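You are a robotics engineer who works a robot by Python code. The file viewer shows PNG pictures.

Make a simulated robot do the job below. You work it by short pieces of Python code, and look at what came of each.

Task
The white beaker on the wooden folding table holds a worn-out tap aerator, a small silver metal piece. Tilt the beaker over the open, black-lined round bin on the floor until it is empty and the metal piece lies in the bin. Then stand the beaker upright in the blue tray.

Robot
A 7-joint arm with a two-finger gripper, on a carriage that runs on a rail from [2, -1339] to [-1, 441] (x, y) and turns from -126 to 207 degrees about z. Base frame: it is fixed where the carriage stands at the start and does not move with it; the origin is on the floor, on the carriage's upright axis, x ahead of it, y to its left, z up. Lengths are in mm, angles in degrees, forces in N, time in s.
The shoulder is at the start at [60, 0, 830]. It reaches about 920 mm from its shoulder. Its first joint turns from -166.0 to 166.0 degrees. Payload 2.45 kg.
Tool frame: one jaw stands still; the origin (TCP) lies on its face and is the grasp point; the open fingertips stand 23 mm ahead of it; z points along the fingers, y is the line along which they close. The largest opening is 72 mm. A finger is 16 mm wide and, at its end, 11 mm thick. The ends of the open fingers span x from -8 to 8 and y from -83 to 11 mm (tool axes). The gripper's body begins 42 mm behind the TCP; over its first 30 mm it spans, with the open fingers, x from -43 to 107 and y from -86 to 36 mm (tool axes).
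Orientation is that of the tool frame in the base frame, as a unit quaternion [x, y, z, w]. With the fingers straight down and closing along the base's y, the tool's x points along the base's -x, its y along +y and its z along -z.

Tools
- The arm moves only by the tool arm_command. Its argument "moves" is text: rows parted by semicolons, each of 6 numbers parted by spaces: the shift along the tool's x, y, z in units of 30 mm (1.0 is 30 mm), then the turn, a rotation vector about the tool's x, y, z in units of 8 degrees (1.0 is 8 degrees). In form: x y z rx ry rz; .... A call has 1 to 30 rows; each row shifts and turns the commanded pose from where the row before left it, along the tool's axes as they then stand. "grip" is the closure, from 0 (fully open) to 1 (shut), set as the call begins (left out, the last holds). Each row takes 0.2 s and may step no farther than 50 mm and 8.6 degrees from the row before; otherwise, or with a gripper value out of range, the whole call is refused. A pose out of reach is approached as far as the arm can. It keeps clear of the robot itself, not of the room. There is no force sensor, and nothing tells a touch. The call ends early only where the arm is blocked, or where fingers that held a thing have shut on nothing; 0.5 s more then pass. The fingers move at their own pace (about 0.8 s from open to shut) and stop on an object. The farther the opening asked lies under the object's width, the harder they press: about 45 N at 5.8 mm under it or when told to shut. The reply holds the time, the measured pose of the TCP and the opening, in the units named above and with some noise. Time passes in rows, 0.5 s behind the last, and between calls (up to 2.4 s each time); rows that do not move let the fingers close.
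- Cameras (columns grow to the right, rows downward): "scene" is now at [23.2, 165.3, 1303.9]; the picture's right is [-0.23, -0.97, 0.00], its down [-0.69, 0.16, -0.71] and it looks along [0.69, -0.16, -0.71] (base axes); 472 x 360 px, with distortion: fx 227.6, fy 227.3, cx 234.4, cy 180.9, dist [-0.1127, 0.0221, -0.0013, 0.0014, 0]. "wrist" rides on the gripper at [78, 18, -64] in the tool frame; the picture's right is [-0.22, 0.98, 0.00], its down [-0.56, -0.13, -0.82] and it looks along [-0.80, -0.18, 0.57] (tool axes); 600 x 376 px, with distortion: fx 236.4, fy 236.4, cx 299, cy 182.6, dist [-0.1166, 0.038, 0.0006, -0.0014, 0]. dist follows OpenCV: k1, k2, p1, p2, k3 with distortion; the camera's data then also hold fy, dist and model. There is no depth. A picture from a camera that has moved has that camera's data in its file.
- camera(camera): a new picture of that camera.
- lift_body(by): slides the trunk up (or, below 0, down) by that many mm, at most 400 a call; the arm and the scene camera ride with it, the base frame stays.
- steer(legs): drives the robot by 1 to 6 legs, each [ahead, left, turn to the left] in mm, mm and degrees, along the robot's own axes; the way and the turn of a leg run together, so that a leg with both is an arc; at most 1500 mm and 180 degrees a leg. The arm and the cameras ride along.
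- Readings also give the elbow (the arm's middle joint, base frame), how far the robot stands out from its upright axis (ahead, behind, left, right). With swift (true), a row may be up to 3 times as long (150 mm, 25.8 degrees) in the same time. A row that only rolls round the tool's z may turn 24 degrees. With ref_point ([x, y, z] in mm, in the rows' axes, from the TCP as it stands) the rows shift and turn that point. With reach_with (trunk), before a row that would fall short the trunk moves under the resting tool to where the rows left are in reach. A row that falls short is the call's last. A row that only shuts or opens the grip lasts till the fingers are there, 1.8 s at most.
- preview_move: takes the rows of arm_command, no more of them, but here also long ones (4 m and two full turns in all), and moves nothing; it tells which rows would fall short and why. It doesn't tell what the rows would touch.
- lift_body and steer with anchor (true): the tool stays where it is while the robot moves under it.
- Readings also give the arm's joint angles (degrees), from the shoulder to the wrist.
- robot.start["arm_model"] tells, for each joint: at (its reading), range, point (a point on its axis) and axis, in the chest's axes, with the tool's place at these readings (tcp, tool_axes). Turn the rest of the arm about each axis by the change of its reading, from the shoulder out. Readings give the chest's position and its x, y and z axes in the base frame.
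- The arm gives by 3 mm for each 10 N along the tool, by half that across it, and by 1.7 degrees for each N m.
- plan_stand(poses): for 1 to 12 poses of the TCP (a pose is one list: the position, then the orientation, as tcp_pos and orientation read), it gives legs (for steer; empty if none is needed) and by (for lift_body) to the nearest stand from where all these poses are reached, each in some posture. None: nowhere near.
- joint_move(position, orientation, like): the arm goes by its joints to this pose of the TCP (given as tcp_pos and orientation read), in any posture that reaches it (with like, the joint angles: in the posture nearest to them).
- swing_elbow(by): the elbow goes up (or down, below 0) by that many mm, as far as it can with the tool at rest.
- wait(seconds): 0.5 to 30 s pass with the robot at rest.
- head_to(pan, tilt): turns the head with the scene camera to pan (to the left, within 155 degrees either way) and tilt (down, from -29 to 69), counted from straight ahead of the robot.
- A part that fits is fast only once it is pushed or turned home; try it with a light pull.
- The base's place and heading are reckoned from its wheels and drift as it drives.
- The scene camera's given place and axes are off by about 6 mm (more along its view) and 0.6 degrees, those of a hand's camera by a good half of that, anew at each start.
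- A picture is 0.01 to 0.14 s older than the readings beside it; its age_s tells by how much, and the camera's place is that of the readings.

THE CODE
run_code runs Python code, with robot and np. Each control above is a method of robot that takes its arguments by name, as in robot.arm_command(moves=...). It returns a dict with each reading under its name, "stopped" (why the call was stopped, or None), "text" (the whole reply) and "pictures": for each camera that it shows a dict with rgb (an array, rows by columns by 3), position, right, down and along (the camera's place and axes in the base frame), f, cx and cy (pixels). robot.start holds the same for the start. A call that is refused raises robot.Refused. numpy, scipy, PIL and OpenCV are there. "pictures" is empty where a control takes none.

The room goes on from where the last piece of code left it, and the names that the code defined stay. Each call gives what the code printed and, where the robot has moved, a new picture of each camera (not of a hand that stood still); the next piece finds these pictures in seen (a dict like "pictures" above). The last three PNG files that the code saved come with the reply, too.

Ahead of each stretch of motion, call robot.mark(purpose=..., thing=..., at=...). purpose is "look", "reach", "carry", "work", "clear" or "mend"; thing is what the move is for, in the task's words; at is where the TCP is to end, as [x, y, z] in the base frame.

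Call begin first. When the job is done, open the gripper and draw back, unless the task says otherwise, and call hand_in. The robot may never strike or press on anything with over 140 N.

Request:
begin()

```text
The code runs in /workdir/runs/start0.
t: 0.0
tcp_pos: [378.2, -74.0, 1237.1]
orientation: [0.0, 1.0, 0.0, 0.0]
width: 72.1
joint angles: [9.9, 2.7, -3.3, 59.6, -72.7, 162.5, -86.1]
elbow: [116.5, -10.9, 1233.4]
trunk travel left (down, up): [-313.0, 277.0]
robot x, y, heading: [0.6, -1.4, 0.1]
stands out: [430.0, 228.0, 651.0, 1549.0]
chest position: [0.1, -0.6, 829.9]
chest axes: [[1.0, 0.0, 0.0], [0.0, 1.0, 0.0], [0.0, 0.0, 1.0]]
head pan, tilt: [-13.1, 45.0]
at 0 s; pictures: scene, wrist
```

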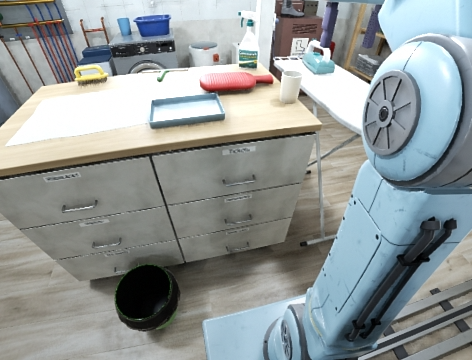

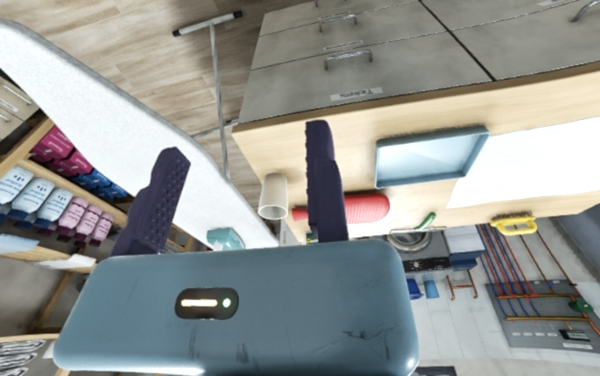

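```python
import numpy as np, cv2, json
from PIL import Image
s=robot.start
for k,v in s.items():
    if k!='pictures': print(k,':',v)
for c,p in s['pictures'].items():
    print(c,{k:(v if k!='rgb' else v.shape) for k,v in p.items()})
    Image.fromarray(p['rgb']).resize((p['rgb'].shape[1]*3,p['rgb'].shape[0]*3),Image.LANCZOS).save(f'{c}0.png')
```

```text
stopped : None
text : t: 0.0
tcp_pos: [378.2, -74.0, 1237.1]
orientation: [0.0, 1.0, 0.0, 0.0]
width: 72.1
joint angles: [9.9, 2.7, -3.3, 59.6, -72.7, 162.5, -86.1]
elbow: [116.5, -10.9, 1233.4]
trunk travel left (down, up): [-313.0, 277.0]
robot x, y, heading: [0.6, -1.4, 0.1]
stands out: [430.0, 228.0, 651.0, 1549.0]
chest position: [0.1, -0.6, 829.9]
chest axes: [[1.0, 0.0, 0.0], [0.0, 1.0, 0.0], [0.0, 0.0, 1.0]]
head pan, tilt: [-13.1, 45.0]
t : 0.0
tcp_pos : [378.2, -74.0, 1237.1]
orientation : [0.0, 1.0, 0.0, 0.0]
width : 72.1
joint angles : [9.9, 2.7, -3.3, 59.6, -72.7, 162.5, -86.1]
elbow : [116.5, -10.9, 1233.4]
trunk travel left (down, up) : [-313.0, 277.0]
robot x, y, heading : [0.6, -1.4, 0.1]
stands out : [430.0, 228.0, 651.0, 1549.0]
chest position : [0.1, -0.6, 829.9]
chest axes : [[1.0, 0.0, 0.0], [0.0, 1.0, 0.0], [0.0, 0.0, 1.0]]
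head pan, tilt : [-13.1, 45.0]
arm_model : {'at': [9.94, 2.69, -3.35, 59.57, -72.73, 162.53, -86.11], 'range': [[-164.0, 164.0], [-84.0, 118.0], [-147.0, 147.0], [2.0, 147.0], [-164.0, 164.0], [-164.0, 164.0], [-172.0, 172.0]], 'point': [[60.0, 0.0, -168.4], [60.0, 0.0, 0.0], [65.6, -1.0, 121.6], [115.9, -12.1, 403.6], [188.0, -28.8, 485.8], [377.9, -73.4, 588.4], [377.9, -73.4, 518.4]], 'axis': [[0.0, 0.0, -1.0], [0.1726, 0.985, 0.0], [0.0462, -0.0081, 0.9989], [0.2298, 0.9732, -0.0027], [0.8616, -0.2021, 0.4656], [0.8643, 0.0587, -0.4996], [0.0006, 0.0002, -1.0]], 'slides': [False, False, False, False, False, False, False], 'tcp': [378.0, -73.4, 406.8], 'tool_axes': [[-1.0, 0.0002, -0.0006], [0.0002, 1.0, 0.0002], [0.0006, 0.0002, -1.0]]}
scene {'position': array([  23.2,  165.3, 1303.9]), 'right': array([-0.226 , -0.9741,  0.    ]), 'down': array([-0.6891,  0.1599, -0.7068]), 'along': array([ 0.6885, -0.1597, -0.7074]), 'f': 227.6, 'cx': 234.4, 'cy': 180.9, 'fy': 227.3, 'dist': array([-0.1127,  0.0221, -0.0013,  0.0014,  0.    ]), 'model': 'radial', 'age_s': 0.117, 'rgb': (360, 472, 3)}
wrist {'position': array([ 299.2,  -56.7, 1298.6]), 'right': array([0.2193, 0.9757, 0.0015]), 'down': array([ 0.5591, -0.127 ,  0.8193]), 'along': array([ 0.7996, -0.1788, -0.5734]), 'f': 236.4, 'cx': 299.0, 'cy': 182.6, 'fy': 236.4, 'dist': array([-0.1166,  0.038 ,  0.0006, -0.0014,  0.    ]), 'model': 'radial', 'age_s': 0.127, 'rgb': (376, 600, 3)}
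at 0 s; pictures: scene0.png, wrist0.png
```

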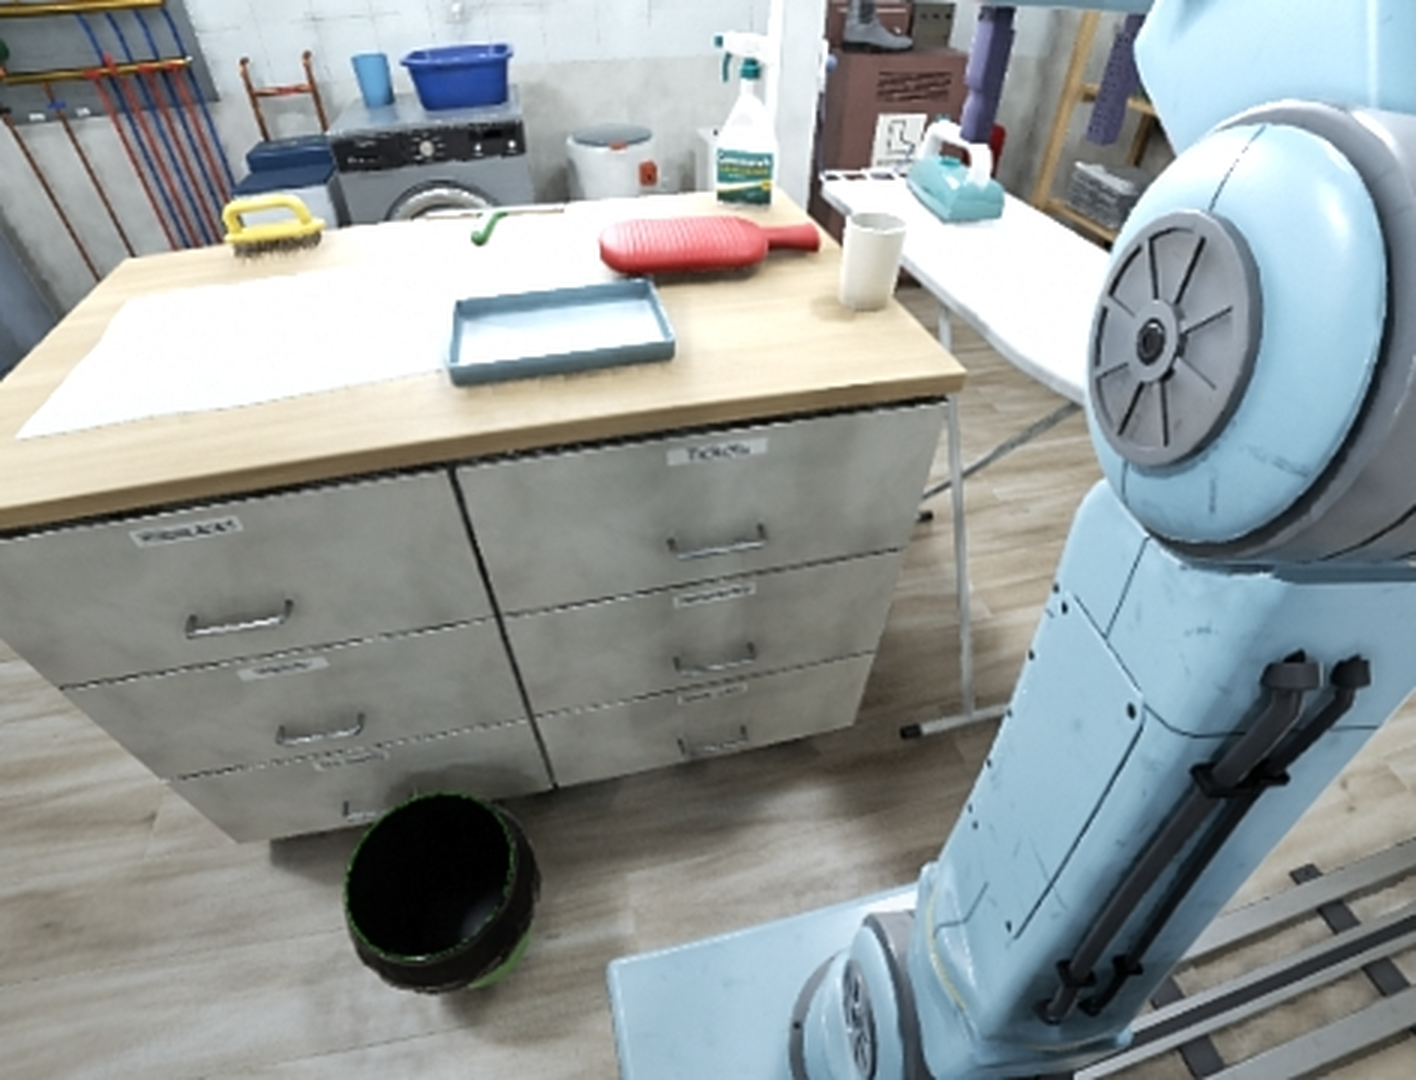

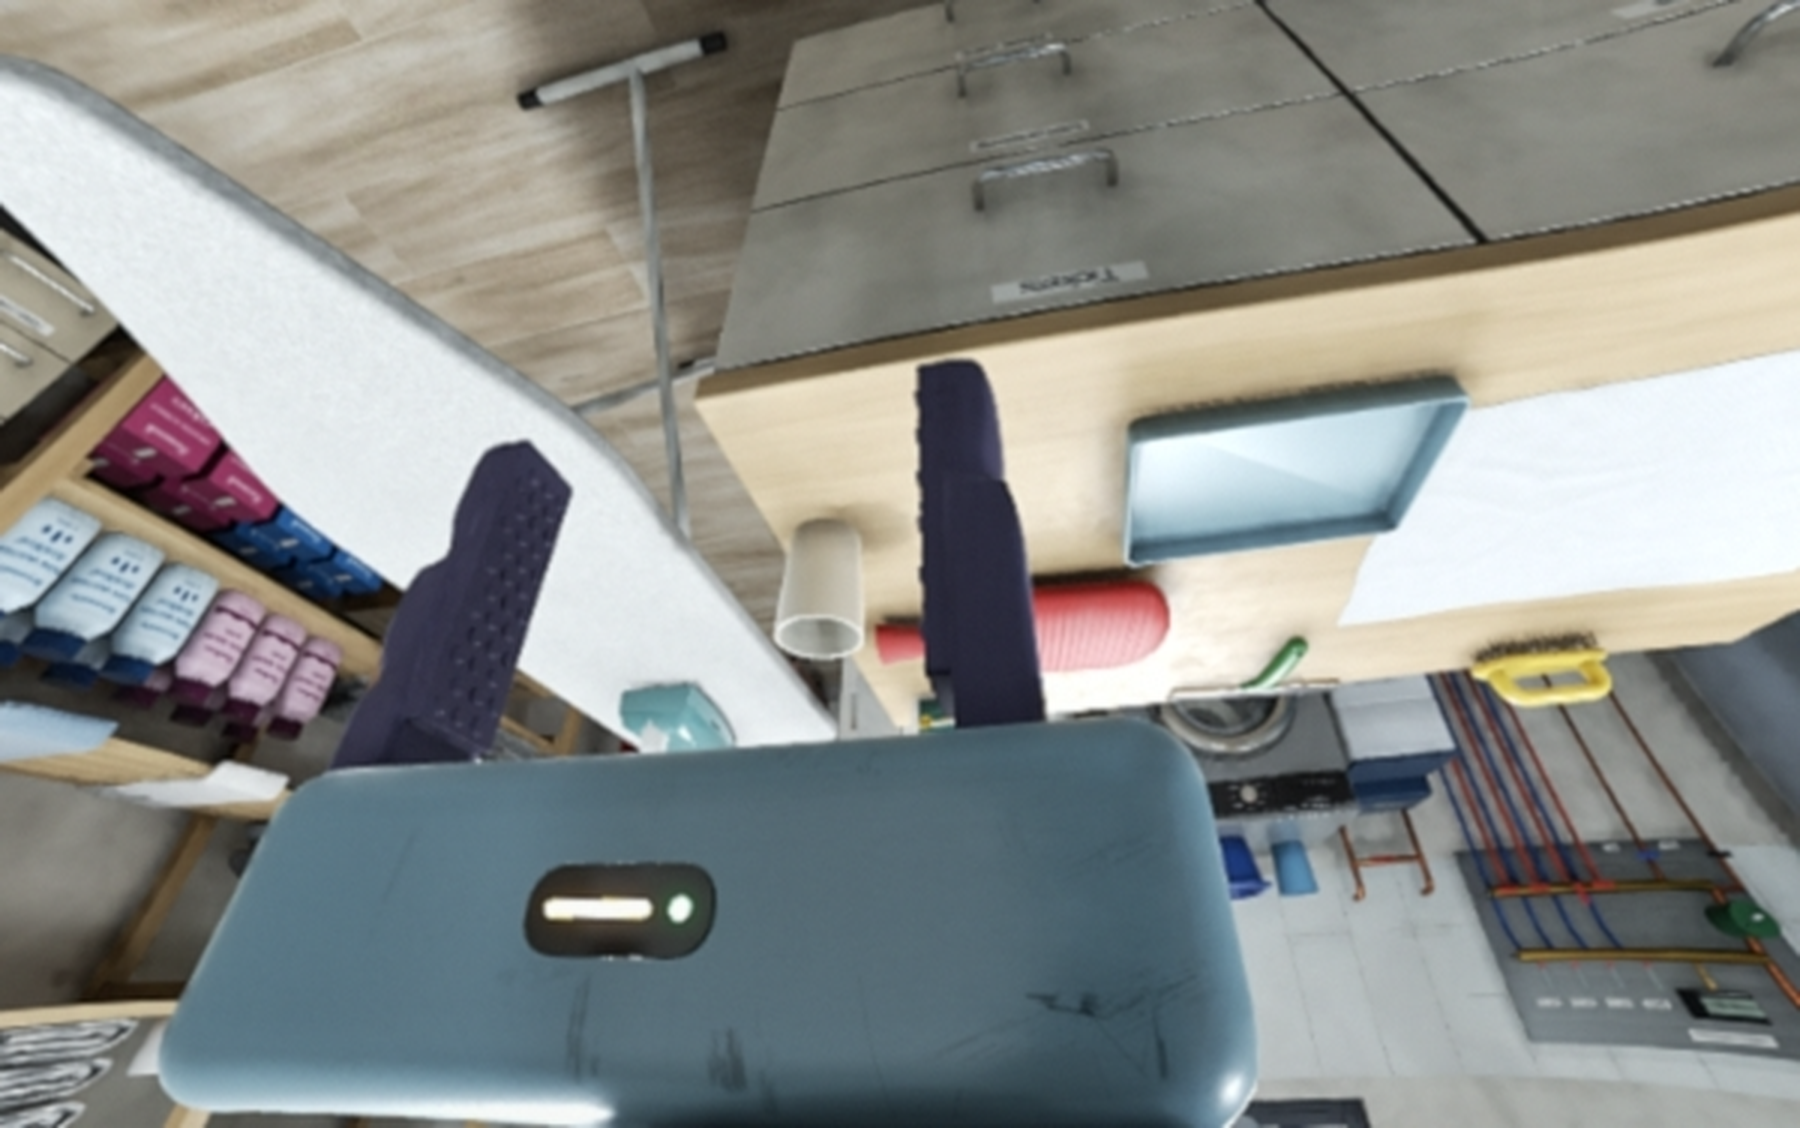

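```python
from scipy.spatial.transform import Rotation as R
from scipy.optimize import least_squares
from PIL import ImageDraw
def Kof(p): return np.array([[p['f'],0,p['cx']],[0,p.get('fy',p['f']),p['cy']],[0,0,1.]])
def Rof(p):
    M=np.array([p['right'],p['down'],p['along']]).T
    u,_,vt=np.linalg.svd(M); return u@vt
def ray(p,uv):
    n=cv2.undistortPointsIter(np.array([[uv]],float),Kof(p),np.array(p['dist'],float),None,None,(3,100,1e-9))[0,0]
    d=Rof(p)@np.array([n[0],n[1],1]); return np.array(p['position'],float),d/np.linalg.norm(d)
def proj(p,X):
    X=np.atleast_2d(np.array(X,float)); c=(X-p['position'])@Rof(p)
    return cv2.projectPoints(c,np.zeros(3),np.zeros(3),Kof(p),np.array(p['dist'],float))[0][:,0]
def onz(p,uv,z):
    o,d=ray(p,uv); return o+d*(z-o[2])/d[2]
def tri(*obs):
    A=np.zeros((3,3));b=np.zeros(3)
    for p,uv in obs:
        o,d=ray(p,uv);M=np.eye(3)-np.outer(d,d);A+=M;b+=M@o
    X=np.linalg.solve(A,b)
    return X.round(1),[np.round(proj(p,X)[0]-uv,1) for p,uv in obs]
def crop(p,box,name,k=8,pts=None,grid=10):
    im=Image.fromarray(p['rgb']).crop(box); im=im.resize((im.width*k,im.height*k),Image.BICUBIC)
    d=ImageDraw.Draw(im)
    for x in range((box[0]//grid+1)*grid,box[2],grid):
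        X=(x-box[0]+.5)*k; d.line([X,0,X,8],fill='red'); d.text((X+2,8),str(x),fill='red')
    for y in range((box[1]//grid+1)*grid,box[3],grid):
        Y=(y-box[1]+.5)*k; d.line([0,Y,8,Y],fill='red'); d.text((10,Y-4),str(y),fill='red')
    if pts is not None:
        for u,v in pts:
            X=(u-box[0]+.5)*k;Y=(v-box[1]+.5)*k; d.ellipse([X-1,Y-1,X+1,Y+1],fill=(255,0,255))
    im.save(name)
def avgpic(cam,n=6):
    ps=[robot.camera(camera=cam)['pictures'][cam] for i in range(n)]
    p=dict(ps[0]); p['rgb']=np.mean([q['rgb'].astype(float) for q in ps],0).round().astype(np.uint8)
    for k in ['position','right','down','along']: p[k]=np.mean([q[k] for q in ps],0)
    return p
S0=avgpic('scene');W0=avgpic('wrist')
print(S0['position'],W0['position'])
crop(S0,(260,55,330,140),'a.png',12)
crop(W0,(220,115,310,230),'b.png',10)
crop(S0,(100,250,200,345),'c.png',10)
f=lambda x,y:((x+.5)/3-.5,(y+.5)/3-.5)
print('corner',tri((S0,f(965,373)),(W0,f(696,401))))
print('rim',tri((S0,f(876,220)),(W0,f(820,637))))
print('tray',tri((S0,f(675,339)),(W0,f(1130,441))),tri((S0,f(448,365)),(W0,f(1468,398))),tri((S0,f(651,279)),(W0,f(1127,563))),tri((S0,f(455,298)),(W0,f(1395,530))))
print('floor',tri((S0,f(855,724)),(W0,f(795,42))))
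print('foot',tri((S0,f(905,732)),(W0,f(722,42))))
```

```text
[  23.2  165.3 1303.9] [ 299.2  -56.7 1298.6]
corner (array([ 642.1, -297.4,  884.1]), [array([-0., -0.]), array([-0., -0.])])
rim (array([ 838.8, -249. ,  998.3]), [array([0.2, 0.1]), array([0.2, 0.2])])
tray (array([729.2,  34.8, 918.1]), [array([0.4, 0.4]), array([0.6, 0.6])]) (array([729.1, 291.2, 921.4]), [array([0.4, 0.5]), array([0.6, 0.6])]) (array([894.5,  36.1, 922.8]), [array([-0.1, -0.1]), array([-0.1, -0.2])]) (array([896.5, 290.1, 924.5]), [array([0.2, 0.4]), array([0.4, 0.5])])
floor (array([ 653.9, -298.8,   57.4]), [array([-0.2, -0.1]), array([-0.3, -0.2])])
foot (array([ 650.6, -432.2,  -28.7]), [array([0., 0.]), array([0.1, 0. ])])
at 0 s; pictures: a.png, b.png, c.png
```

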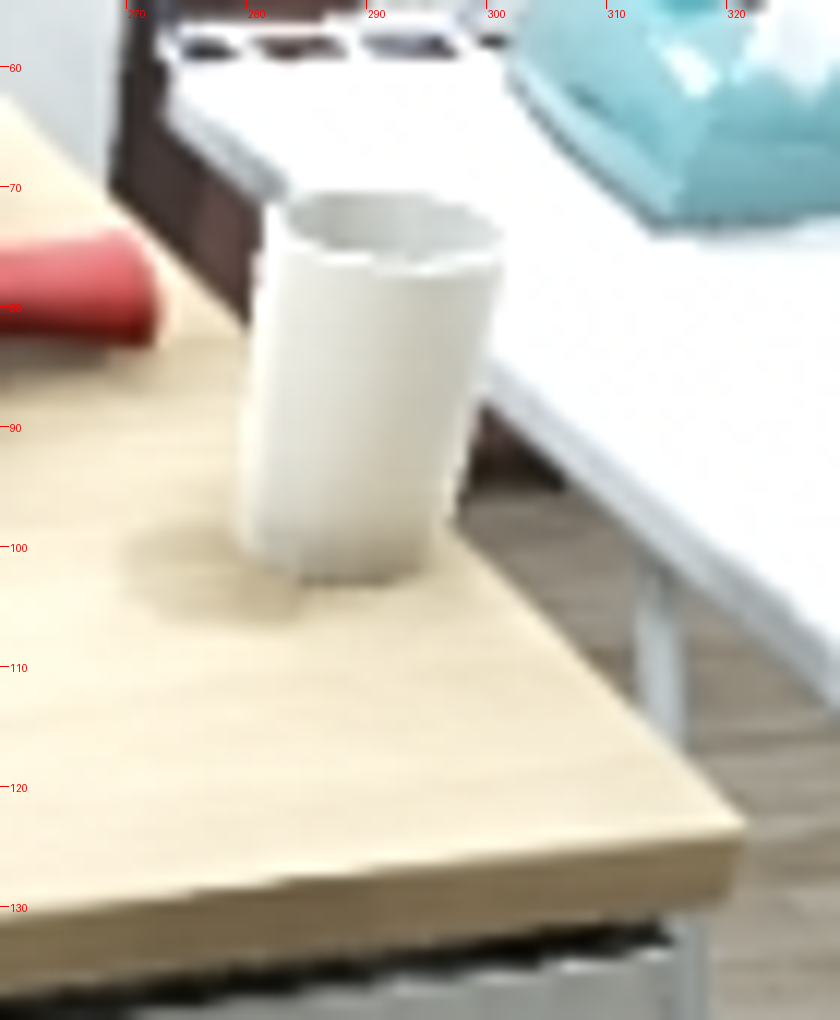

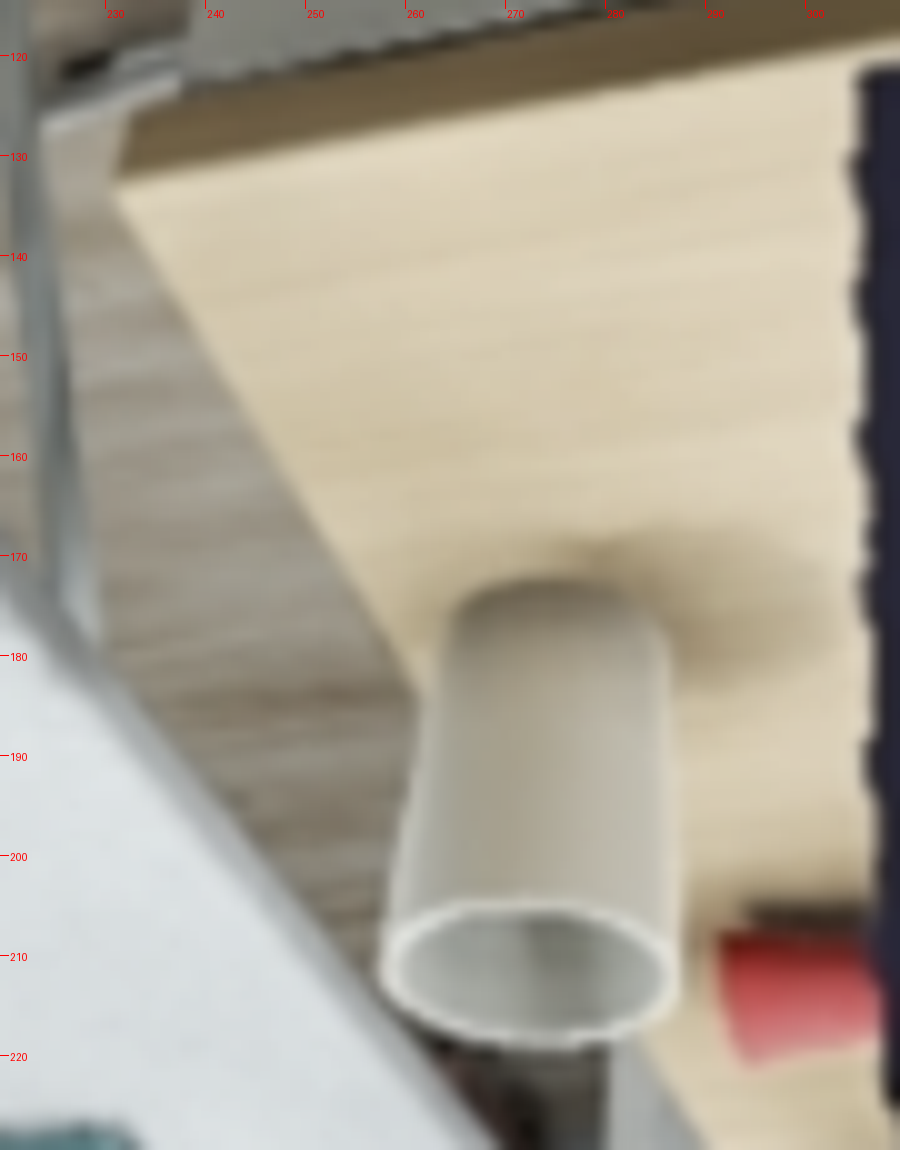

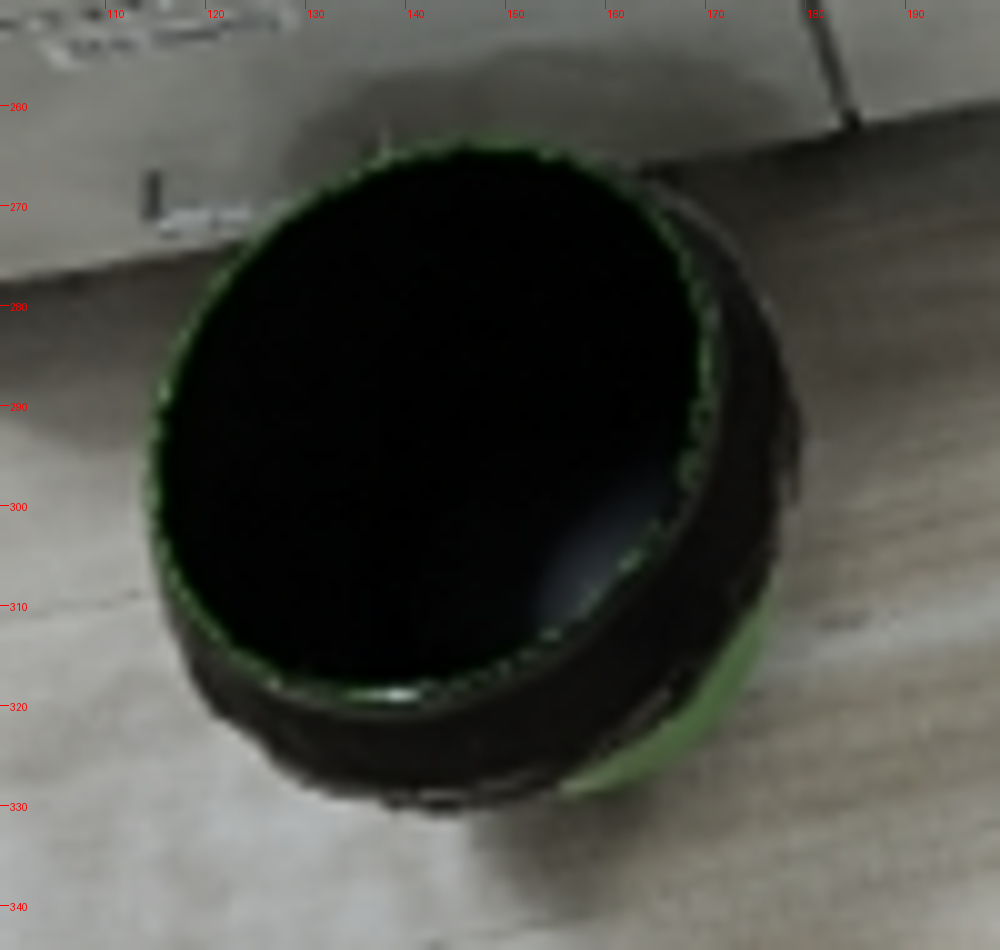

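```python
def cpx(box,k,X,Y): return (X/k-.5+box[0],Y/k-.5+box[1])
bs=(260,55);bw=(220,115);bb=(100,250)
print('corner',tri((S0,cpx(bs,12,746,824)),(W0,cpx(bw,10,112,190))))
print('rim',tri((S0,cpx(bs,12,391,231)),(W0,cpx(bw,10,530,974))))
for z in (990,998,1005):
    P=np.array([onz(W0,cpx(bw,10,*q),z) for q in [(380,970),(681,980),(530,899),(540,1048)]])
    print(z,P.round(1),np.linalg.norm(P[0]-P[1]),np.linalg.norm(P[2]-P[3]))
for z in (885,890,895,900):
    print(z,onz(W0,cpx(bw,10,548,578),z).round(1),onz(S0,cpx(bs,12,345,586),z).round(1))
for z,q in ((910,[(437,660),(670,660)]),(950,[(412,800),(676,800)])):
    P=np.array([onz(W0,cpx(bw,10,*a),z) for a in q]);print(P.round(1),np.linalg.norm(P[0]-P[1]))
binpx=[cpx(bb,10,*q) for q in [(480,145),(380,160),(270,225),(190,335),(152,470),(170,580),(230,660),(320,692),(400,694),(530,652),(630,565),(690,465),(708,340),(680,235),(600,170)]]
def fitcirc(P):
    r=least_squares(lambda x:np.linalg.norm(P[:,:2]-x[:2],axis=1)-x[2],[*P[:,:2].mean(0),50]);return r.x.round(1),np.abs(r.fun).max().round(1)
for z in (200,250,300,350):
    print(z,fitcirc(np.array([onz(S0,q,z) for q in binpx])))
print([onz(S0,cpx(bb,10,*q),0).round() for q in [(570,797),(650,780),(720,720),(770,620)]])
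for z in (100,150,200): print('plate',z,onz(S0,f(610,962),z).round(),onz(S0,f(915,885),z).round())
print('tray',[onz(S0,f(*q),920).round() for q in [(675,339),(448,365),(651,279),(455,298)]])
print('bottle',[onz(S0,f(*q),910).round() for q in [(820,245),(765,260),(600,260),(690,270)]], onz(S0,f(745,206),890).round())
crop(S0,(140,80,240,135),'a.png',12)
crop(W0,(365,115,500,200),'b.png',9)
```

```text
corner (array([ 637.9, -295.8,  889.8]), [array([0.2, 0.1]), array([0.3, 0.1])])
rim (array([ 844.7, -253.3,  993.8]), [array([-0., -0.]), array([-0., -0.])])
990 [[ 840.4 -295.7  990. ]
 [ 864.2 -215.7  990. ]
 [ 811.6 -242.7  990. ]
 [ 896.4 -267.2  990. ]] 83.4856319179201 88.31969425321003
998 [[ 826.4 -289.6  998. ]
 [ 849.6 -211.6  998. ]
 [ 798.3 -237.9  998. ]
 [ 881.  -261.8  998. ]] 81.32139000170702 86.03013639829865
1005 [[ 814.1 -284.1 1005. ]
 [ 836.7 -208.  1005. ]
 [ 786.7 -233.7 1005. ]
 [ 867.4 -257.  1005. ]] 79.42767832502054 84.026773275251
885 [ 809.8 -243.6  885. ] [ 815.1 -242.4  885. ]
890 [ 803.7 -241.3  890. ] [ 805.6 -237.5  890. ]
895 [ 797.5 -239.1  895. ] [ 796.2 -232.7  895. ]
900 [ 791.3 -236.8  900. ] [ 786.7 -227.8  900. ]
[[ 808.5 -274.6  910. ]
 [ 823.2 -210.1  910. ]] 66.12739352932219
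[[ 818.  -281.8  950. ]
 [ 834.2 -210.2  950. ]] 73.40139764929499
200 (array([478.6, 512.3, 134.3]), np.float64(3.5))
250 (array([457.9, 496.6, 128.2]), np.float64(3.4))
300 (array([437.3, 480.9, 122.1]), np.float64(3.2))
350 (array([416.7, 465.2, 116.1]), np.float64(3.1))
[array([338., 501.,   0.]), array([339., 460.,   0.]), array([361., 422.,   0.]), array([406., 392.,   0.])]
plate 100 [310. 253. 100.] [ 310. -270.  100.]
plate 150 [298. 250. 150.] [ 298. -252.  150.]
plate 200 [287. 246. 200.] [ 286. -234.  200.]
tray [array([729.,  36., 920.]), array([735., 293., 920.]), array([900.,  35., 920.]), array([911., 293., 920.])]
bottle [array([ 989., -238.,  910.]), array([ 951., -140.,  910.]), array([1007.,   92.,  910.]), array([940., -27., 910.])] [1242. -192.  890.]
at 0 s; pictures: a.png, b.png
```

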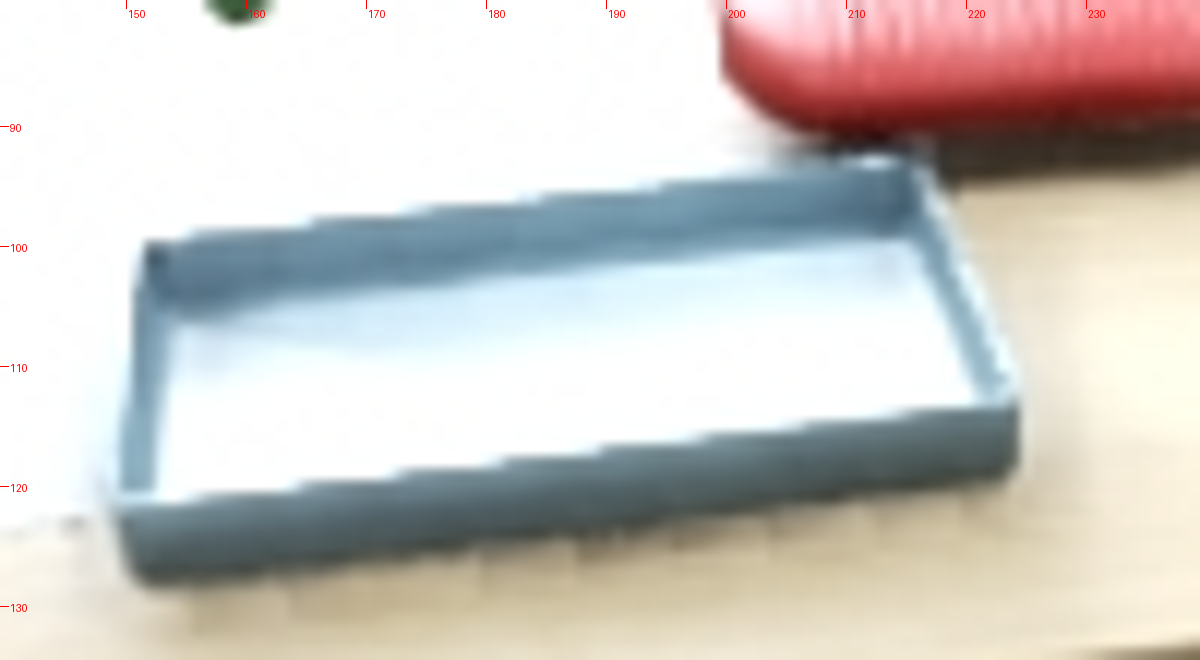

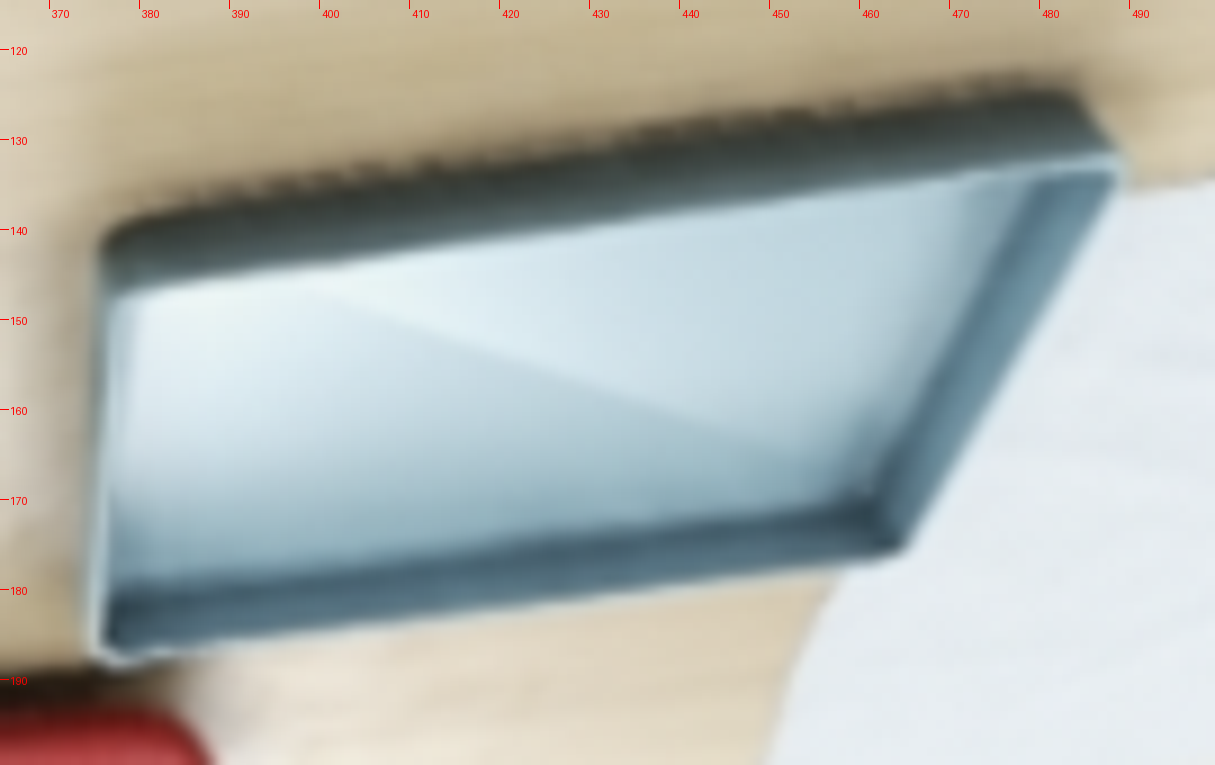

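```python
from scipy.spatial.transform import Slerp
am=robot.start['arm_model']
q0=np.array(am['at']);PT=np.array(am['point']);AX=np.array(am['axis']);AX/=np.linalg.norm(AX,axis=1)[:,None];RG=np.array(am['range'])
Rt0=R.from_matrix(np.array(am['tool_axes']).T).as_matrix()
def fk(q):
    M=np.eye(3);t=np.zeros(3);pts=[];axs=[]
    for i in range(7):
        pts.append(M@PT[i]+t);axs.append(M@AX[i])
        Ri=R.from_rotvec(AX[i]*np.radians(q[i]-q0[i])).as_matrix()
        t=t+M@(PT[i]-Ri@PT[i]);M=M@Ri
    return M@np.array(am['tcp'])+t,M@Rt0,np.array(pts),np.array(axs)
def ik(q,p,Rm,chest):
    q=np.array(q,float)
    for it in range(60):
        P,M,pts,axs=fk(q)
        e=np.r_[(p-chest-P)/300,R.from_matrix(Rm@M.T).as_rotvec()]
        if np.linalg.norm(e)<1e-4:break
        J=np.array([np.r_[np.cross(axs[i],P-pts[i])/300,axs[i]] for i in range(7)]).T
        dq=J.T@np.linalg.solve(J@J.T+1e-3*np.eye(6),e)
        q=np.clip(q+np.degrees(dq),RG[:,0],RG[:,1])
    return q,np.linalg.norm(e),pts+chest
UP=np.array([0,0,1.])
def rot(ax,deg): return R.from_rotvec(np.array(ax,float)/np.linalg.norm(ax)*np.radians(deg)).as_matrix()
def hdir(a): return np.array([np.cos(np.radians(a)),np.sin(np.radians(a)),0])
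def Rgrasp(psi,al=45,tau=4.5):
    t=hdir(psi);n=hdir(psi+90);u=UP*np.cos(np.radians(tau))+n*np.sin(np.radians(tau))
    s,c=np.sin(np.radians(al)),np.cos(np.radians(al))
    z=s*t-c*u;x=c*t+s*u
    return np.array([x,np.cross(z,x),z]).T
def swingroll(Ra,Rb,sign=None):
    za,zb=Ra[:,2],Rb[:,2];ax=np.cross(za,zb);ang=np.degrees(np.arctan2(np.linalg.norm(ax),za@zb))
    if ang<1e-6: ax=UP
    D=(rot(ax,ang)@Ra).T@Rb;th=np.degrees(np.arctan2(D[1,0],D[0,0]))
    if sign and th*sign<0: th+=360*sign
    return lambda s:rot(ax,ang*s)@Ra@rot(UP,th*s)
def bez(P):
    P=[np.array(p,float) for p in P]
    def g(s):
        Q=P
        while len(Q)>1:Q=[a*(1-s)+b*s for a,b in zip(Q[:-1],Q[1:])]
        return Q[0]
    return g
def sim(q,poses,chest,every=4):
    mx=0
    for i,(p,M) in enumerate(poses):
        qn,e,pts=ik(q,p,M,chest);mx=max(mx,np.abs(qn-q).max());q=qn
        if i%every==0 or i==len(poses)-1 or e>3e-3: print(i,p.round(),q.round(),'err %.3f'%e,'elb',pts[3].round(),'wr',pts[5].round())
    print('max step',mx.round(1));return q
chest=np.array([0,0,950.])
Rs=R.from_quat([0,1,0,0]).as_matrix();ps=np.array([378.2,-74,1237.1])
C=np.array([842,-252,997.]);psi=5
Rg=Rgrasp(psi);pg=C+hdir(psi+90)*30-UP*9
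pre=pg-80*Rg[:,2]+8*Rg[:,1]
fr=swingroll(Rs,Rg,+1);fp=bez([ps,pre-100*Rg[:,2],pre])
q=sim(q0,[(fp(s),fr(s)) for s in np.linspace(0,1,28)],chest)
q=sim(q,[(pre+(pg-pre)*s,Rg) for s in np.linspace(0,1,5)],chest)
qg=q.copy()
Ct=Rg.T@(C-pg)
B=np.array([437,481,300.])
for psib,phi,yaw in ((85,45,-80),(70,45,-70)):
    print('-----',psib,phi,yaw)
    Rb=Rgrasp(psib)
    d=hdir(psib-90+phi); lipt=Ct+Rb.T@d*39
    L0=B+UP*190-hdir(psib-90+phi+yaw)*25
    pb=L0-Rb@lipt
    fp=bez([pg,pg+[-30,0,140],[450,-100,1120],[400,380,1100],pb+[0,0,200],pb])
    q=sim(qg,[(fp(s),Rgrasp(psi+(psib-psi)*min(1,s*1.3))) for s in np.linspace(0,1,40)],chest)
    poses=[]
    for s in np.linspace(0,1,25):
        M=rot(UP,yaw*s)@rot(np.cross(UP,d),128*s)@Rb
        poses.append((L0-UP*90*s-M@lipt,M))
    q=sim(q,poses,chest)
    print(M.round(2))
```

```text
0 [ 378.  -74. 1237.] [  2.  -5. -10.  90. -39. 115. -50.] err 0.000 elb [  65.   -7. 1358.] wr [ 378.  -74. 1419.]
4 [ 471. -117. 1202.] [  5.   6. -13.  85. -27. 100. -23.] err 0.000 elb [ 142.  -16. 1349.] wr [ 450. -117. 1383.]
8 [ 553. -153. 1170.] [  7.  17. -17.  77. -16.  88.   1.] err 0.000 elb [ 210.  -29. 1328.] wr [ 511. -154. 1346.]
12 [ 623. -183. 1139.] [  7.  26. -21.  70.  -4.  80.  25.] err 0.000 elb [ 267.  -41. 1299.] wr [ 561. -183. 1310.]
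16 [ 682. -205. 1111.] [  8.  34. -24.  64.   8.  73.  48.] err 0.000 elb [ 313.  -51. 1266.] wr [ 600. -206. 1273.]
20 [ 729. -220. 1085.] [  8.  41. -28.  59.  21.  66.  71.] err 0.000 elb [ 345.  -59. 1235.] wr [ 629. -221. 1237.]
24 [ 764. -229. 1061.] [  8.  46. -30.  57.  33.  59.  93.] err 0.000 elb [ 367.  -63. 1211.] wr [ 647. -230. 1200.]
27 [ 783. -231. 1045.] [  8.  48. -31.  58.  44.  53. 108.] err 0.000 elb [ 377.  -62. 1199.] wr [ 655. -232. 1173.]
max step 47.2
0 [ 783. -231. 1045.] [  8.  48. -31.  58.  44.  53. 108.] err 0.000 elb [ 377.  -62. 1199.] wr [ 655. -232. 1173.]
4 [ 839. -222.  988.] [  9.  60. -32.  43.  44.  53. 115.] err 0.000 elb [ 420.  -75. 1126.] wr [ 711. -223. 1116.]
max step 4.7
----- 85 45 -80
0 [ 839. -222.  988.] [  9.  60. -32.  43.  44.  53. 115.] err 0.000 elb [ 420.  -75. 1126.] wr [ 711. -223. 1116.]
4 [ 796. -207. 1045.] [ 10.  50. -27.  53.  42.  60.  99.] err 0.000 elb [ 384.  -75. 1186.] wr [ 669. -232. 1173.]
8 [ 717. -158. 1077.] [  8.  35. -22.  74.  42.  60.  83.] err 0.000 elb [ 316.  -52. 1263.] wr [ 598. -206. 1205.]
12 [ 629.  -76. 1084.] [  5.  21. -17.  96.  43.  57.  72.] err 0.000 elb [ 236.  -25. 1317.] wr [ 520. -145. 1212.]
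16 [ 546.   31. 1064.] [ -2.  10. -12. 115.  48.  49.  66.] err 0.000 elb [ 168.   -4. 1343.] wr [ 452.  -57. 1192.]
20 [ 478.  150. 1015.] [-11.   8.  -3. 128.  65.  38.  56.] err 0.000 elb [ 150.   15. 1347.] wr [ 402.   46. 1143.]
24 [427. 265. 935.] [-21.  17.   6. 134. 100.  30.  26.] err 0.000 elb [ 203.   58. 1327.] wr [ 371.  149. 1063.]
28 [392. 363. 828.] [-35.  35.   4. 130. 124.  38.  -4.] err 0.000 elb [ 275.  155. 1260.] wr [359. 239. 956.]
32 [371. 432. 700.] [-45.  56.   2. 120. 132.  47. -17.] err 0.000 elb [ 312.  252. 1148.] wr [350. 305. 828.]
36 [360. 468. 568.] [-50.  75.   1. 105. 137.  52. -21.] err 0.000 elb [ 319.  306. 1020.] wr [339. 341. 696.]
39 [358. 475. 481.] [-50.  87.   1.  93. 137.  52. -22.] err 0.000 elb [319. 315. 933.] wr [337. 348. 609.]
max step 9.9
0 [358. 475. 481.] [-50.  87.   1.  93. 137.  52. -22.] err 0.000 elb [319. 315. 933.] wr [337. 348. 609.]
4 [355. 489. 489.] [-45.  84.  12.  88. 142.  21.   3.] err 0.000 elb [345. 292. 953.] wr [353. 395. 643.]
8 [364. 506. 494.] [-31.  91.  34.  77. 147. -12.  18.] err 0.000 elb [396. 228. 912.] wr [398. 428. 655.]
12 [383. 518. 495.] [-24. 101.  49.  63. 163. -36.  23.] err 0.000 elb [407. 189. 848.] wr [456. 435. 639.]
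16 [409. 521. 489.] [-20. 115.  71.  46. 164. -57.  34.] err 0.000 elb [387. 159. 765.] wr [506. 412. 597.]
17 [416. 520. 487.] [-20. 118.  78.  42. 164. -62.  36.] err 0.044 elb [380. 158. 753.] wr [522. 405. 593.]
18 [423. 518. 483.] [-20. 118.  84.  38. 164. -66.  38.] err 0.180 elb [381. 160. 756.] wr [546. 401. 610.]
19 [429. 515. 480.] [-21. 118.  90.  35. 164. -69.  39.] err 0.305 elb [382. 161. 760.] wr [566. 395. 625.]
20 [435. 512. 475.] [-20. 118.  96.  33. 164. -71.  40.] err 0.424 elb [385. 160. 763.] wr [583. 388. 638.]
21 [441. 508. 470.] [-19. 118. 100.  33. 164. -72.  41.] err 0.542 elb [388. 156. 766.] wr [596. 380. 651.]
22 [446. 504. 465.] [-18. 118. 104.  34. 164. -72.  41.] err 0.662 elb [393. 148. 768.] wr [608. 371. 664.]
23 [451. 499. 459.] [-16. 118. 107.  37. 164. -71.  41.] err 0.787 elb [399. 136. 769.] wr [617. 361. 678.]
24 [454. 494. 453.] [-14. 118. 109.  40. 164. -70.  40.] err 0.917 elb [405. 122. 770.] wr [625. 350. 693.]
max step 8.5
[[ 0.55 -0.74 -0.38]
 [ 0.24 -0.3   0.92]
 [-0.8  -0.6   0.01]]
----- 70 45 -70
0 [ 839. -222.  988.] [  9.  60. -32.  43.  44.  53. 115.] err 0.000 elb [ 420.  -75. 1126.] wr [ 711. -223. 1116.]
4 [ 796. -207. 1045.] [  9.  49. -28.  54.  42.  59. 101.] err 0.000 elb [ 383.  -70. 1188.] wr [ 669. -228. 1173.]
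8 [ 717. -158. 1077.] [  7.  34. -23.  76.  43.  57.  87.] err 0.000 elb [ 313.  -44. 1266.] wr [ 595. -198. 1205.]
12 [ 629.  -76. 1084.] [  1.  19. -20.  98.  45.  51.  78.] err 0.000 elb [ 229.  -17. 1321.] wr [ 514. -133. 1212.]
16 [ 546.   33. 1064.] [ -6.   8. -14. 117.  52.  40.  74.] err 0.000 elb [1.560e+02 1.000e+00 1.346e+03] wr [ 441.  -42. 1192.]
20 [ 477.  153. 1015.] [-15.   6.  -4. 130.  75.  27.  62.] err 0.000 elb [ 137.   18. 1350.] wr [ 385.   64. 1143.]
24 [426. 272. 935.] [-31.  16.  -0. 136. 126.  25.  17.] err 0.000 elb [ 186.   75. 1330.] wr [ 348.  170. 1063.]
28 [391. 373. 828.] [-48.  35.  -5. 132. 144.  39.  -5.] err 0.000 elb [ 238.  193. 1262.] wr [329. 260. 956.]
32 [369. 446. 700.] [-56.  56.  -5. 121. 150.  49. -12.] err 0.000 elb [ 262.  293. 1148.] wr [316. 329. 828.]
36 [358. 485. 568.] [-60.  75.  -4. 105. 155.  53. -14.] err 0.000 elb [ 264.  346. 1019.] wr [305. 368. 696.]
39 [356. 492. 481.] [-61.  87.  -4.  93. 157.  53. -15.] err 0.000 elb [263. 353. 932.] wr [302. 375. 609.]
max step 14.5
0 [356. 492. 481.] [-61.  87.  -4.  93. 157.  53. -15.] err 0.000 elb [263. 353. 932.] wr [302. 375. 609.]
4 [357. 506. 489.] [-51.  84.   8.  88. 160.  24.   3.] err 0.000 elb [314. 319. 955.] wr [333. 414. 643.]
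8 [368. 518. 494.] [-37.  88.  26.  78. 163.  -3.  15.] err 0.000 elb [375. 257. 928.] wr [386. 435. 655.]
12 [389. 526. 495.] [-25.  99.  46.  66. 164. -25.  27.] err 0.000 elb [408. 192. 859.] wr [446. 431. 639.]
16 [414. 524. 489.] [-18. 114.  67.  53. 164. -44.  35.] err 0.000 elb [397. 144. 772.] wr [495. 402. 597.]
18 [427. 519. 483.] [-16. 118.  79.  46. 164. -52.  37.] err 0.143 elb [391. 134. 753.] wr [530. 387. 599.]
19 [433. 515. 480.] [-15. 118.  84.  44. 164. -55.  37.] err 0.283 elb [394. 131. 756.] wr [552. 380. 616.]
20 [438. 512. 475.] [-15. 118.  89.  43. 164. -57.  38.] err 0.416 elb [397. 127. 759.] wr [571. 373. 632.]
21 [443. 507. 470.] [-14. 118.  93.  43. 164. -59.  38.] err 0.546 elb [400. 121. 761.] wr [586. 364. 647.]
22 [448. 503. 465.] [-12. 118.  97.  44. 164. -59.  37.] err 0.675 elb [404. 114. 764.] wr [599. 355. 662.]
23 [452. 498. 459.] [-11. 118. 100.  45. 164. -60.  37.] err 0.807 elb [408. 104. 765.] wr [610. 345. 677.]
24 [456. 492. 453.] [ -9. 118. 103.  47. 164. -59.  36.] err 0.942 elb [412.  93. 767.] wr [618. 335. 693.]
max step 7.4
[[ 0.57 -0.76 -0.3 ]
 [ 0.19 -0.24  0.95]
 [-0.8  -0.6   0.01]]
at 0 s; pictures: none, as the robot has not moved
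```

```python
def Rhand(az,pitch,roll):
    t=hdir(az);p=np.radians(pitch);z=np.cos(p)*t+np.sin(p)*UP;x=-np.sin(p)*t+np.cos(p)*UP
    return np.array([x,np.cross(z,x),z]).T@rot(UP,roll)
at_=Rg.T@UP
def lowlip(M,r=38):
    a=M@at_;g=-UP+a*(a@UP);g/=np.linalg.norm(g);return M@Ct+r*g
for chz in (950,920):
  chest=np.array([0,0,chz*1.])
  psib=80
  print('-----',chz)
  qg,e,_=ik(qg,pg,Rg,chest)
  Rb=Rgrasp(psib);Rp=Rhand(psib,5,145)
  fr=swingroll(Rb,Rp,+1)
  Mx=fr(.88);lipt=Mx.T@lowlip(Mx);a=Mx@at_;print('tilt',np.degrees(np.arccos(a[2])),a)
  L0=B+UP*190-a*[1,1,0]*25
  pb=L0-Rb@lipt
  fp=bez([pg,pg+[-30,0,140],[450,-100,1120],[400,380,1100],pb+[0,0,200],pb])
  q=sim(qg,[(fp(s),Rgrasp(psi+(psib-psi)*min(1,s*1.6))) for s in np.linspace(0,1,40)],chest,6)
  poses=[(L0-UP*90*s-fr(s)@lipt,fr(s)) for s in np.linspace(0,1,25)]
  q=sim(q,poses,chest)
  q=sim(q,poses[::-1],chest,30)
  Rt=Rgrasp(35);pt=np.array([812,163,1001.])-Rt@Ct
  fp=bez([pb,pb+[0,0,300],[400,380,1150],pt+[-150,30,120],pt+[0,0,120],pt])
  q=sim(q,[(fp(s),Rgrasp(psib+(35-psib)*np.clip((s-.4)/.5,0,1))) for s in np.linspace(0,1,40)],chest,6)
def rows(p,M,poses):
    out=[]
    for pn,Mn in poses:
        d=M.T@(pn-p)/30;r=np.degrees(R.from_matrix(M.T@Mn).as_rotvec())/8
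        out.append(np.r_[d,r]);p,M=pn,Mn
    out=np.array(out)
    print('rows',len(out),'max step %.1f mm %.1f deg'%(np.linalg.norm(out[:,:3],axis=1).max()*30,np.linalg.norm(out[:,3:],axis=1).max()*8))
    return '; '.join(' '.join('%.5f'%v for v in r) for r in out)
fr=swingroll(Rs,Rg,+1);fp=bez([ps,pre-100*Rg[:,2],pre])
print(robot.preview_move(moves=rows(ps,Rs,[(fp(s),fr(s)) for s in np.linspace(0,1,28)[1:]]+[(pg,Rg)]))['text'])
P7=lambda p,M:[*map(float,p),*map(float,R.from_matrix(M).as_quat())]
print(robot.plan_stand(poses=[P7(pg,Rg),P7(*poses[-1]),P7(pt+UP*50,Rt)])['text'])
```

```text
----- 950
tilt 118.37454536955742 [ 0.37761436 -0.7947079  -0.47523336]
0 [ 839. -222.  988.] [  9.  60. -32.  43.  44.  53. 115.] err 0.000 elb [ 420.  -75. 1126.] wr [ 711. -223. 1116.]
6 [ 759. -187. 1064.] [ 10.  43. -23.  62.  41.  63.  88.] err 0.000 elb [ 354.  -70. 1223.] wr [ 637. -229. 1192.]
12 [ 629.  -76. 1084.] [  7.  22. -16.  94.  41.  62.  68.] err 0.000 elb [ 242.  -32. 1314.] wr [ 527. -154. 1212.]
18 [ 511.   92. 1043.] [ -4.   9.  -6. 120.  50.  51.  56.] err 0.000 elb [ 162.    2. 1345.] wr [ 438.  -14. 1171.]
24 [428. 272. 935.] [-17.  19.   8. 131.  83.  36.  30.] err 0.000 elb [ 218.   55. 1322.] wr [ 394.  148. 1063.]
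30 [383. 414. 766.] [-43.  46.   3. 124. 134.  42. -11.] err 0.000 elb [ 292.  216. 1206.] wr [351. 290. 894.]
36 [364. 485. 568.] [-52.  75.   1. 103. 144.  50. -19.] err 0.000 elb [ 305.  319. 1019.] wr [332. 361. 696.]
39 [362. 493. 481.] [-53.  87.   1.  91. 144.  50. -19.] err 0.000 elb [303. 326. 932.] wr [330. 368. 609.]
max step 12.5
0 [362. 493. 481.] [-53.  87.   1.  91. 144.  50. -19.] err 0.000 elb [303. 326. 932.] wr [330. 368. 609.]
4 [363. 511. 486.] [-45.  90.  11.  88. 141.  55.  -7.] err 0.000 elb [340. 293. 911.] wr [329. 369. 594.]
8 [374. 519. 494.] [-36.  94.  21.  86. 134.  58.   8.] err 0.000 elb [377. 248. 883.] wr [339. 363. 580.]
12 [393. 517. 499.] [-27. 100.  30.  82. 122.  58.  29.] err 0.000 elb [402. 195. 845.] wr [358. 350. 561.]
16 [418. 506. 495.] [-20. 107.  36.  76. 106.  58.  57.] err 0.000 elb [409. 150. 802.] wr [383. 331. 532.]
20 [444. 491. 479.] [-18. 113.  37.  65.  89.  64.  90.] err 0.000 elb [396. 132. 760.] wr [410. 313. 489.]
23 [462. 481. 457.] [-22. 118.  32.  51.  83.  76. 117.] err 0.012 elb [370. 149. 731.] wr [432. 304. 450.]
24 [467. 479. 449.] [-28. 118.  22.  44.  89.  85. 125.] err 0.066 elb [355. 174. 728.] wr [446. 306. 444.]
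max step 9.8
0 [467. 479. 449.] [-30. 118.  18.  44.  93.  88. 126.] err 0.040 elb [350. 181. 727.] wr [442. 304. 440.]
24 [362. 493. 481.] [-64.  88. -13.  91. 141.  56.  -4.] err 0.000 elb [246. 362. 924.] wr [330. 368. 609.]
max step 9.2
0 [362. 493. 481.] [-64.  88. -13.  91. 141.  56.  -4.] err 0.000 elb [246. 362. 924.] wr [330. 368. 609.]
6 [376. 469. 713.] [-62.  56. -15. 116. 130.  50.   2.] err 0.000 elb [ 237.  309. 1148.] wr [344. 344. 841.]
12 [428. 409. 906.] [-47.  29.  -9. 118.  95.  33.  35.] err 0.000 elb [ 223.  166. 1285.] wr [ 396.  284. 1034.]
18 [ 517.  333. 1029.] [-39.  21. -16. 105.  56.  45.  68.] err 0.000 elb [ 207.  108. 1315.] wr [ 473.  212. 1157.]
24 [ 625.  263. 1082.] [-34.  26. -24.  88.  46.  53.  83.] err 0.000 elb [ 243.  106. 1298.] wr [ 554.  156. 1210.]
30 [ 725.  212. 1078.] [-29.  37. -30.  72.  45.  55.  95.] err 0.000 elb [ 307.  116. 1253.] wr [ 629.  126. 1206.]
36 [ 786.  190. 1032.] [-28.  47. -34.  64.  48.  49. 107.] err 0.000 elb [ 352.  129. 1204.] wr [ 675.  124. 1160.]
39 [795. 188. 992.] [-26.  50. -32.  65.  53.  45. 103.] err 0.000 elb [ 365.  128. 1189.] wr [ 684.  122. 1120.]
max step 9.6
----- 920
tilt 118.37454536955742 [ 0.37761436 -0.7947079  -0.47523336]
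0 [ 839. -222.  988.] [  9.  60. -34.  38.  41.  58. 117.] err 0.000 elb [ 418.  -80. 1098.] wr [ 711. -223. 1116.]
6 [ 759. -187. 1064.] [ 10.  43. -26.  57.  39.  68.  90.] err 0.000 elb [ 353.  -68. 1195.] wr [ 637. -229. 1192.]
12 [ 629.  -76. 1084.] [  5.  21. -19.  90.  38.  66.  70.] err 0.000 elb [ 236.  -26. 1287.] wr [ 527. -154. 1212.]
18 [ 511.   92. 1043.] [ -7.   7. -10. 117.  45.  54.  62.] err 0.000 elb [ 148.    4. 1318.] wr [ 438.  -14. 1171.]
24 [428. 272. 935.] [-20.  15.   4. 129.  74.  37.  40.] err 0.000 elb [ 193.   52. 1302.] wr [ 394.  148. 1063.]
30 [383. 414. 766.] [-43.  41.   2. 125. 131.  39.  -5.] err 0.000 elb [ 275.  205. 1200.] wr [351. 290. 894.]
36 [364. 485. 568.] [-54.  71.  -1. 106. 143.  50. -16.] err 0.000 elb [ 293.  320. 1018.] wr [332. 361. 696.]
39 [362. 493. 481.] [-55.  83.  -1.  95. 144.  51. -17.] err 0.000 elb [295. 333. 932.] wr [330. 368. 609.]
max step 12.8
0 [362. 493. 481.] [-55.  83.  -1.  95. 144.  51. -17.] err 0.000 elb [295. 333. 932.] wr [330. 368. 609.]
4 [363. 511. 486.] [-47.  86.   9.  93. 142.  56.  -5.] err 0.000 elb [333. 302. 913.] wr [329. 369. 594.]
8 [374. 519. 494.] [-38.  89.  19.  91. 135.  60.  10.] err 0.000 elb [373. 259. 887.] wr [339. 363. 580.]
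12 [393. 517. 499.] [-28.  95.  27.  88. 124.  61.  29.] err 0.000 elb [405. 206. 851.] wr [358. 350. 561.]
16 [418. 506. 495.] [-20. 102.  34.  82. 109.  61.  55.] err 0.000 elb [419. 156. 805.] wr [383. 331. 532.]
20 [444. 491. 479.] [-17. 109.  36.  72.  93.  65.  87.] err 0.000 elb [411. 129. 759.] wr [410. 313. 489.]
24 [467. 479. 449.] [-19. 117.  35.  55.  80.  75. 121.] err 0.000 elb [381. 134. 708.] wr [436. 301. 433.]
max step 8.7
0 [467. 479. 449.] [-19. 117.  35.  55.  80.  75. 121.] err 0.000 elb [381. 134. 708.] wr [436. 301. 433.]
24 [362. 493. 481.] [-52.  83.   2.  95. 145.  50. -21.] err 0.000 elb [308. 323. 932.] wr [330. 368. 609.]
max step 8.7
0 [362. 493. 481.] [-52.  83.   2.  95. 145.  50. -21.] err 0.000 elb [308. 323. 932.] wr [330. 368. 609.]
6 [376. 469. 713.] [-46.  51.   5. 117. 141.  37. -12.] err 0.000 elb [ 290.  247. 1148.] wr [344. 344. 841.]
12 [428. 409. 906.] [ -3.  35.  51. 116. 110.  -2.  27.] err 0.000 elb [ 313.   42. 1237.] wr [ 396.  284. 1034.]
18 [ 517.  333. 1029.] [ 24.  49.  88. 102. 136. -41.  11.] err 0.000 elb [ 355.  -91. 1187.] wr [ 473.  212. 1157.]
24 [ 625.  263. 1082.] [ 26.  49.  86.  85. 143. -53.  10.] err 0.000 elb [ 355. -102. 1182.] wr [ 554.  156. 1210.]
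30 [ 725.  212. 1078.] [ 20.  53.  78.  68. 142. -57.  12.] err 0.000 elb [ 380.  -80. 1159.] wr [ 629.  126. 1206.]
36 [ 786.  190. 1032.] [ 15.  57.  68.  60. 135. -54.  19.] err 0.000 elb [ 404.  -55. 1132.] wr [ 675.  124. 1160.]
39 [795. 188. 992.] [ 15.  59.  67.  62. 132. -49.  19.] err 0.000 elb [ 413.  -59. 1116.] wr [ 684.  122. 1120.]
max step 18.8
rows 28 max step 80.4 mm 6.6 deg
would fall short: row 28 (row 28: the arm is stretched; short by 30.0 mm and 0.0 degrees; the last pose is in reach with the trunk moved by 50.0 mm; with reach_with the robot looks for a place from which the rows are in reach)
legs: None
by: None
at 0 s; pictures: scene, wrist
```

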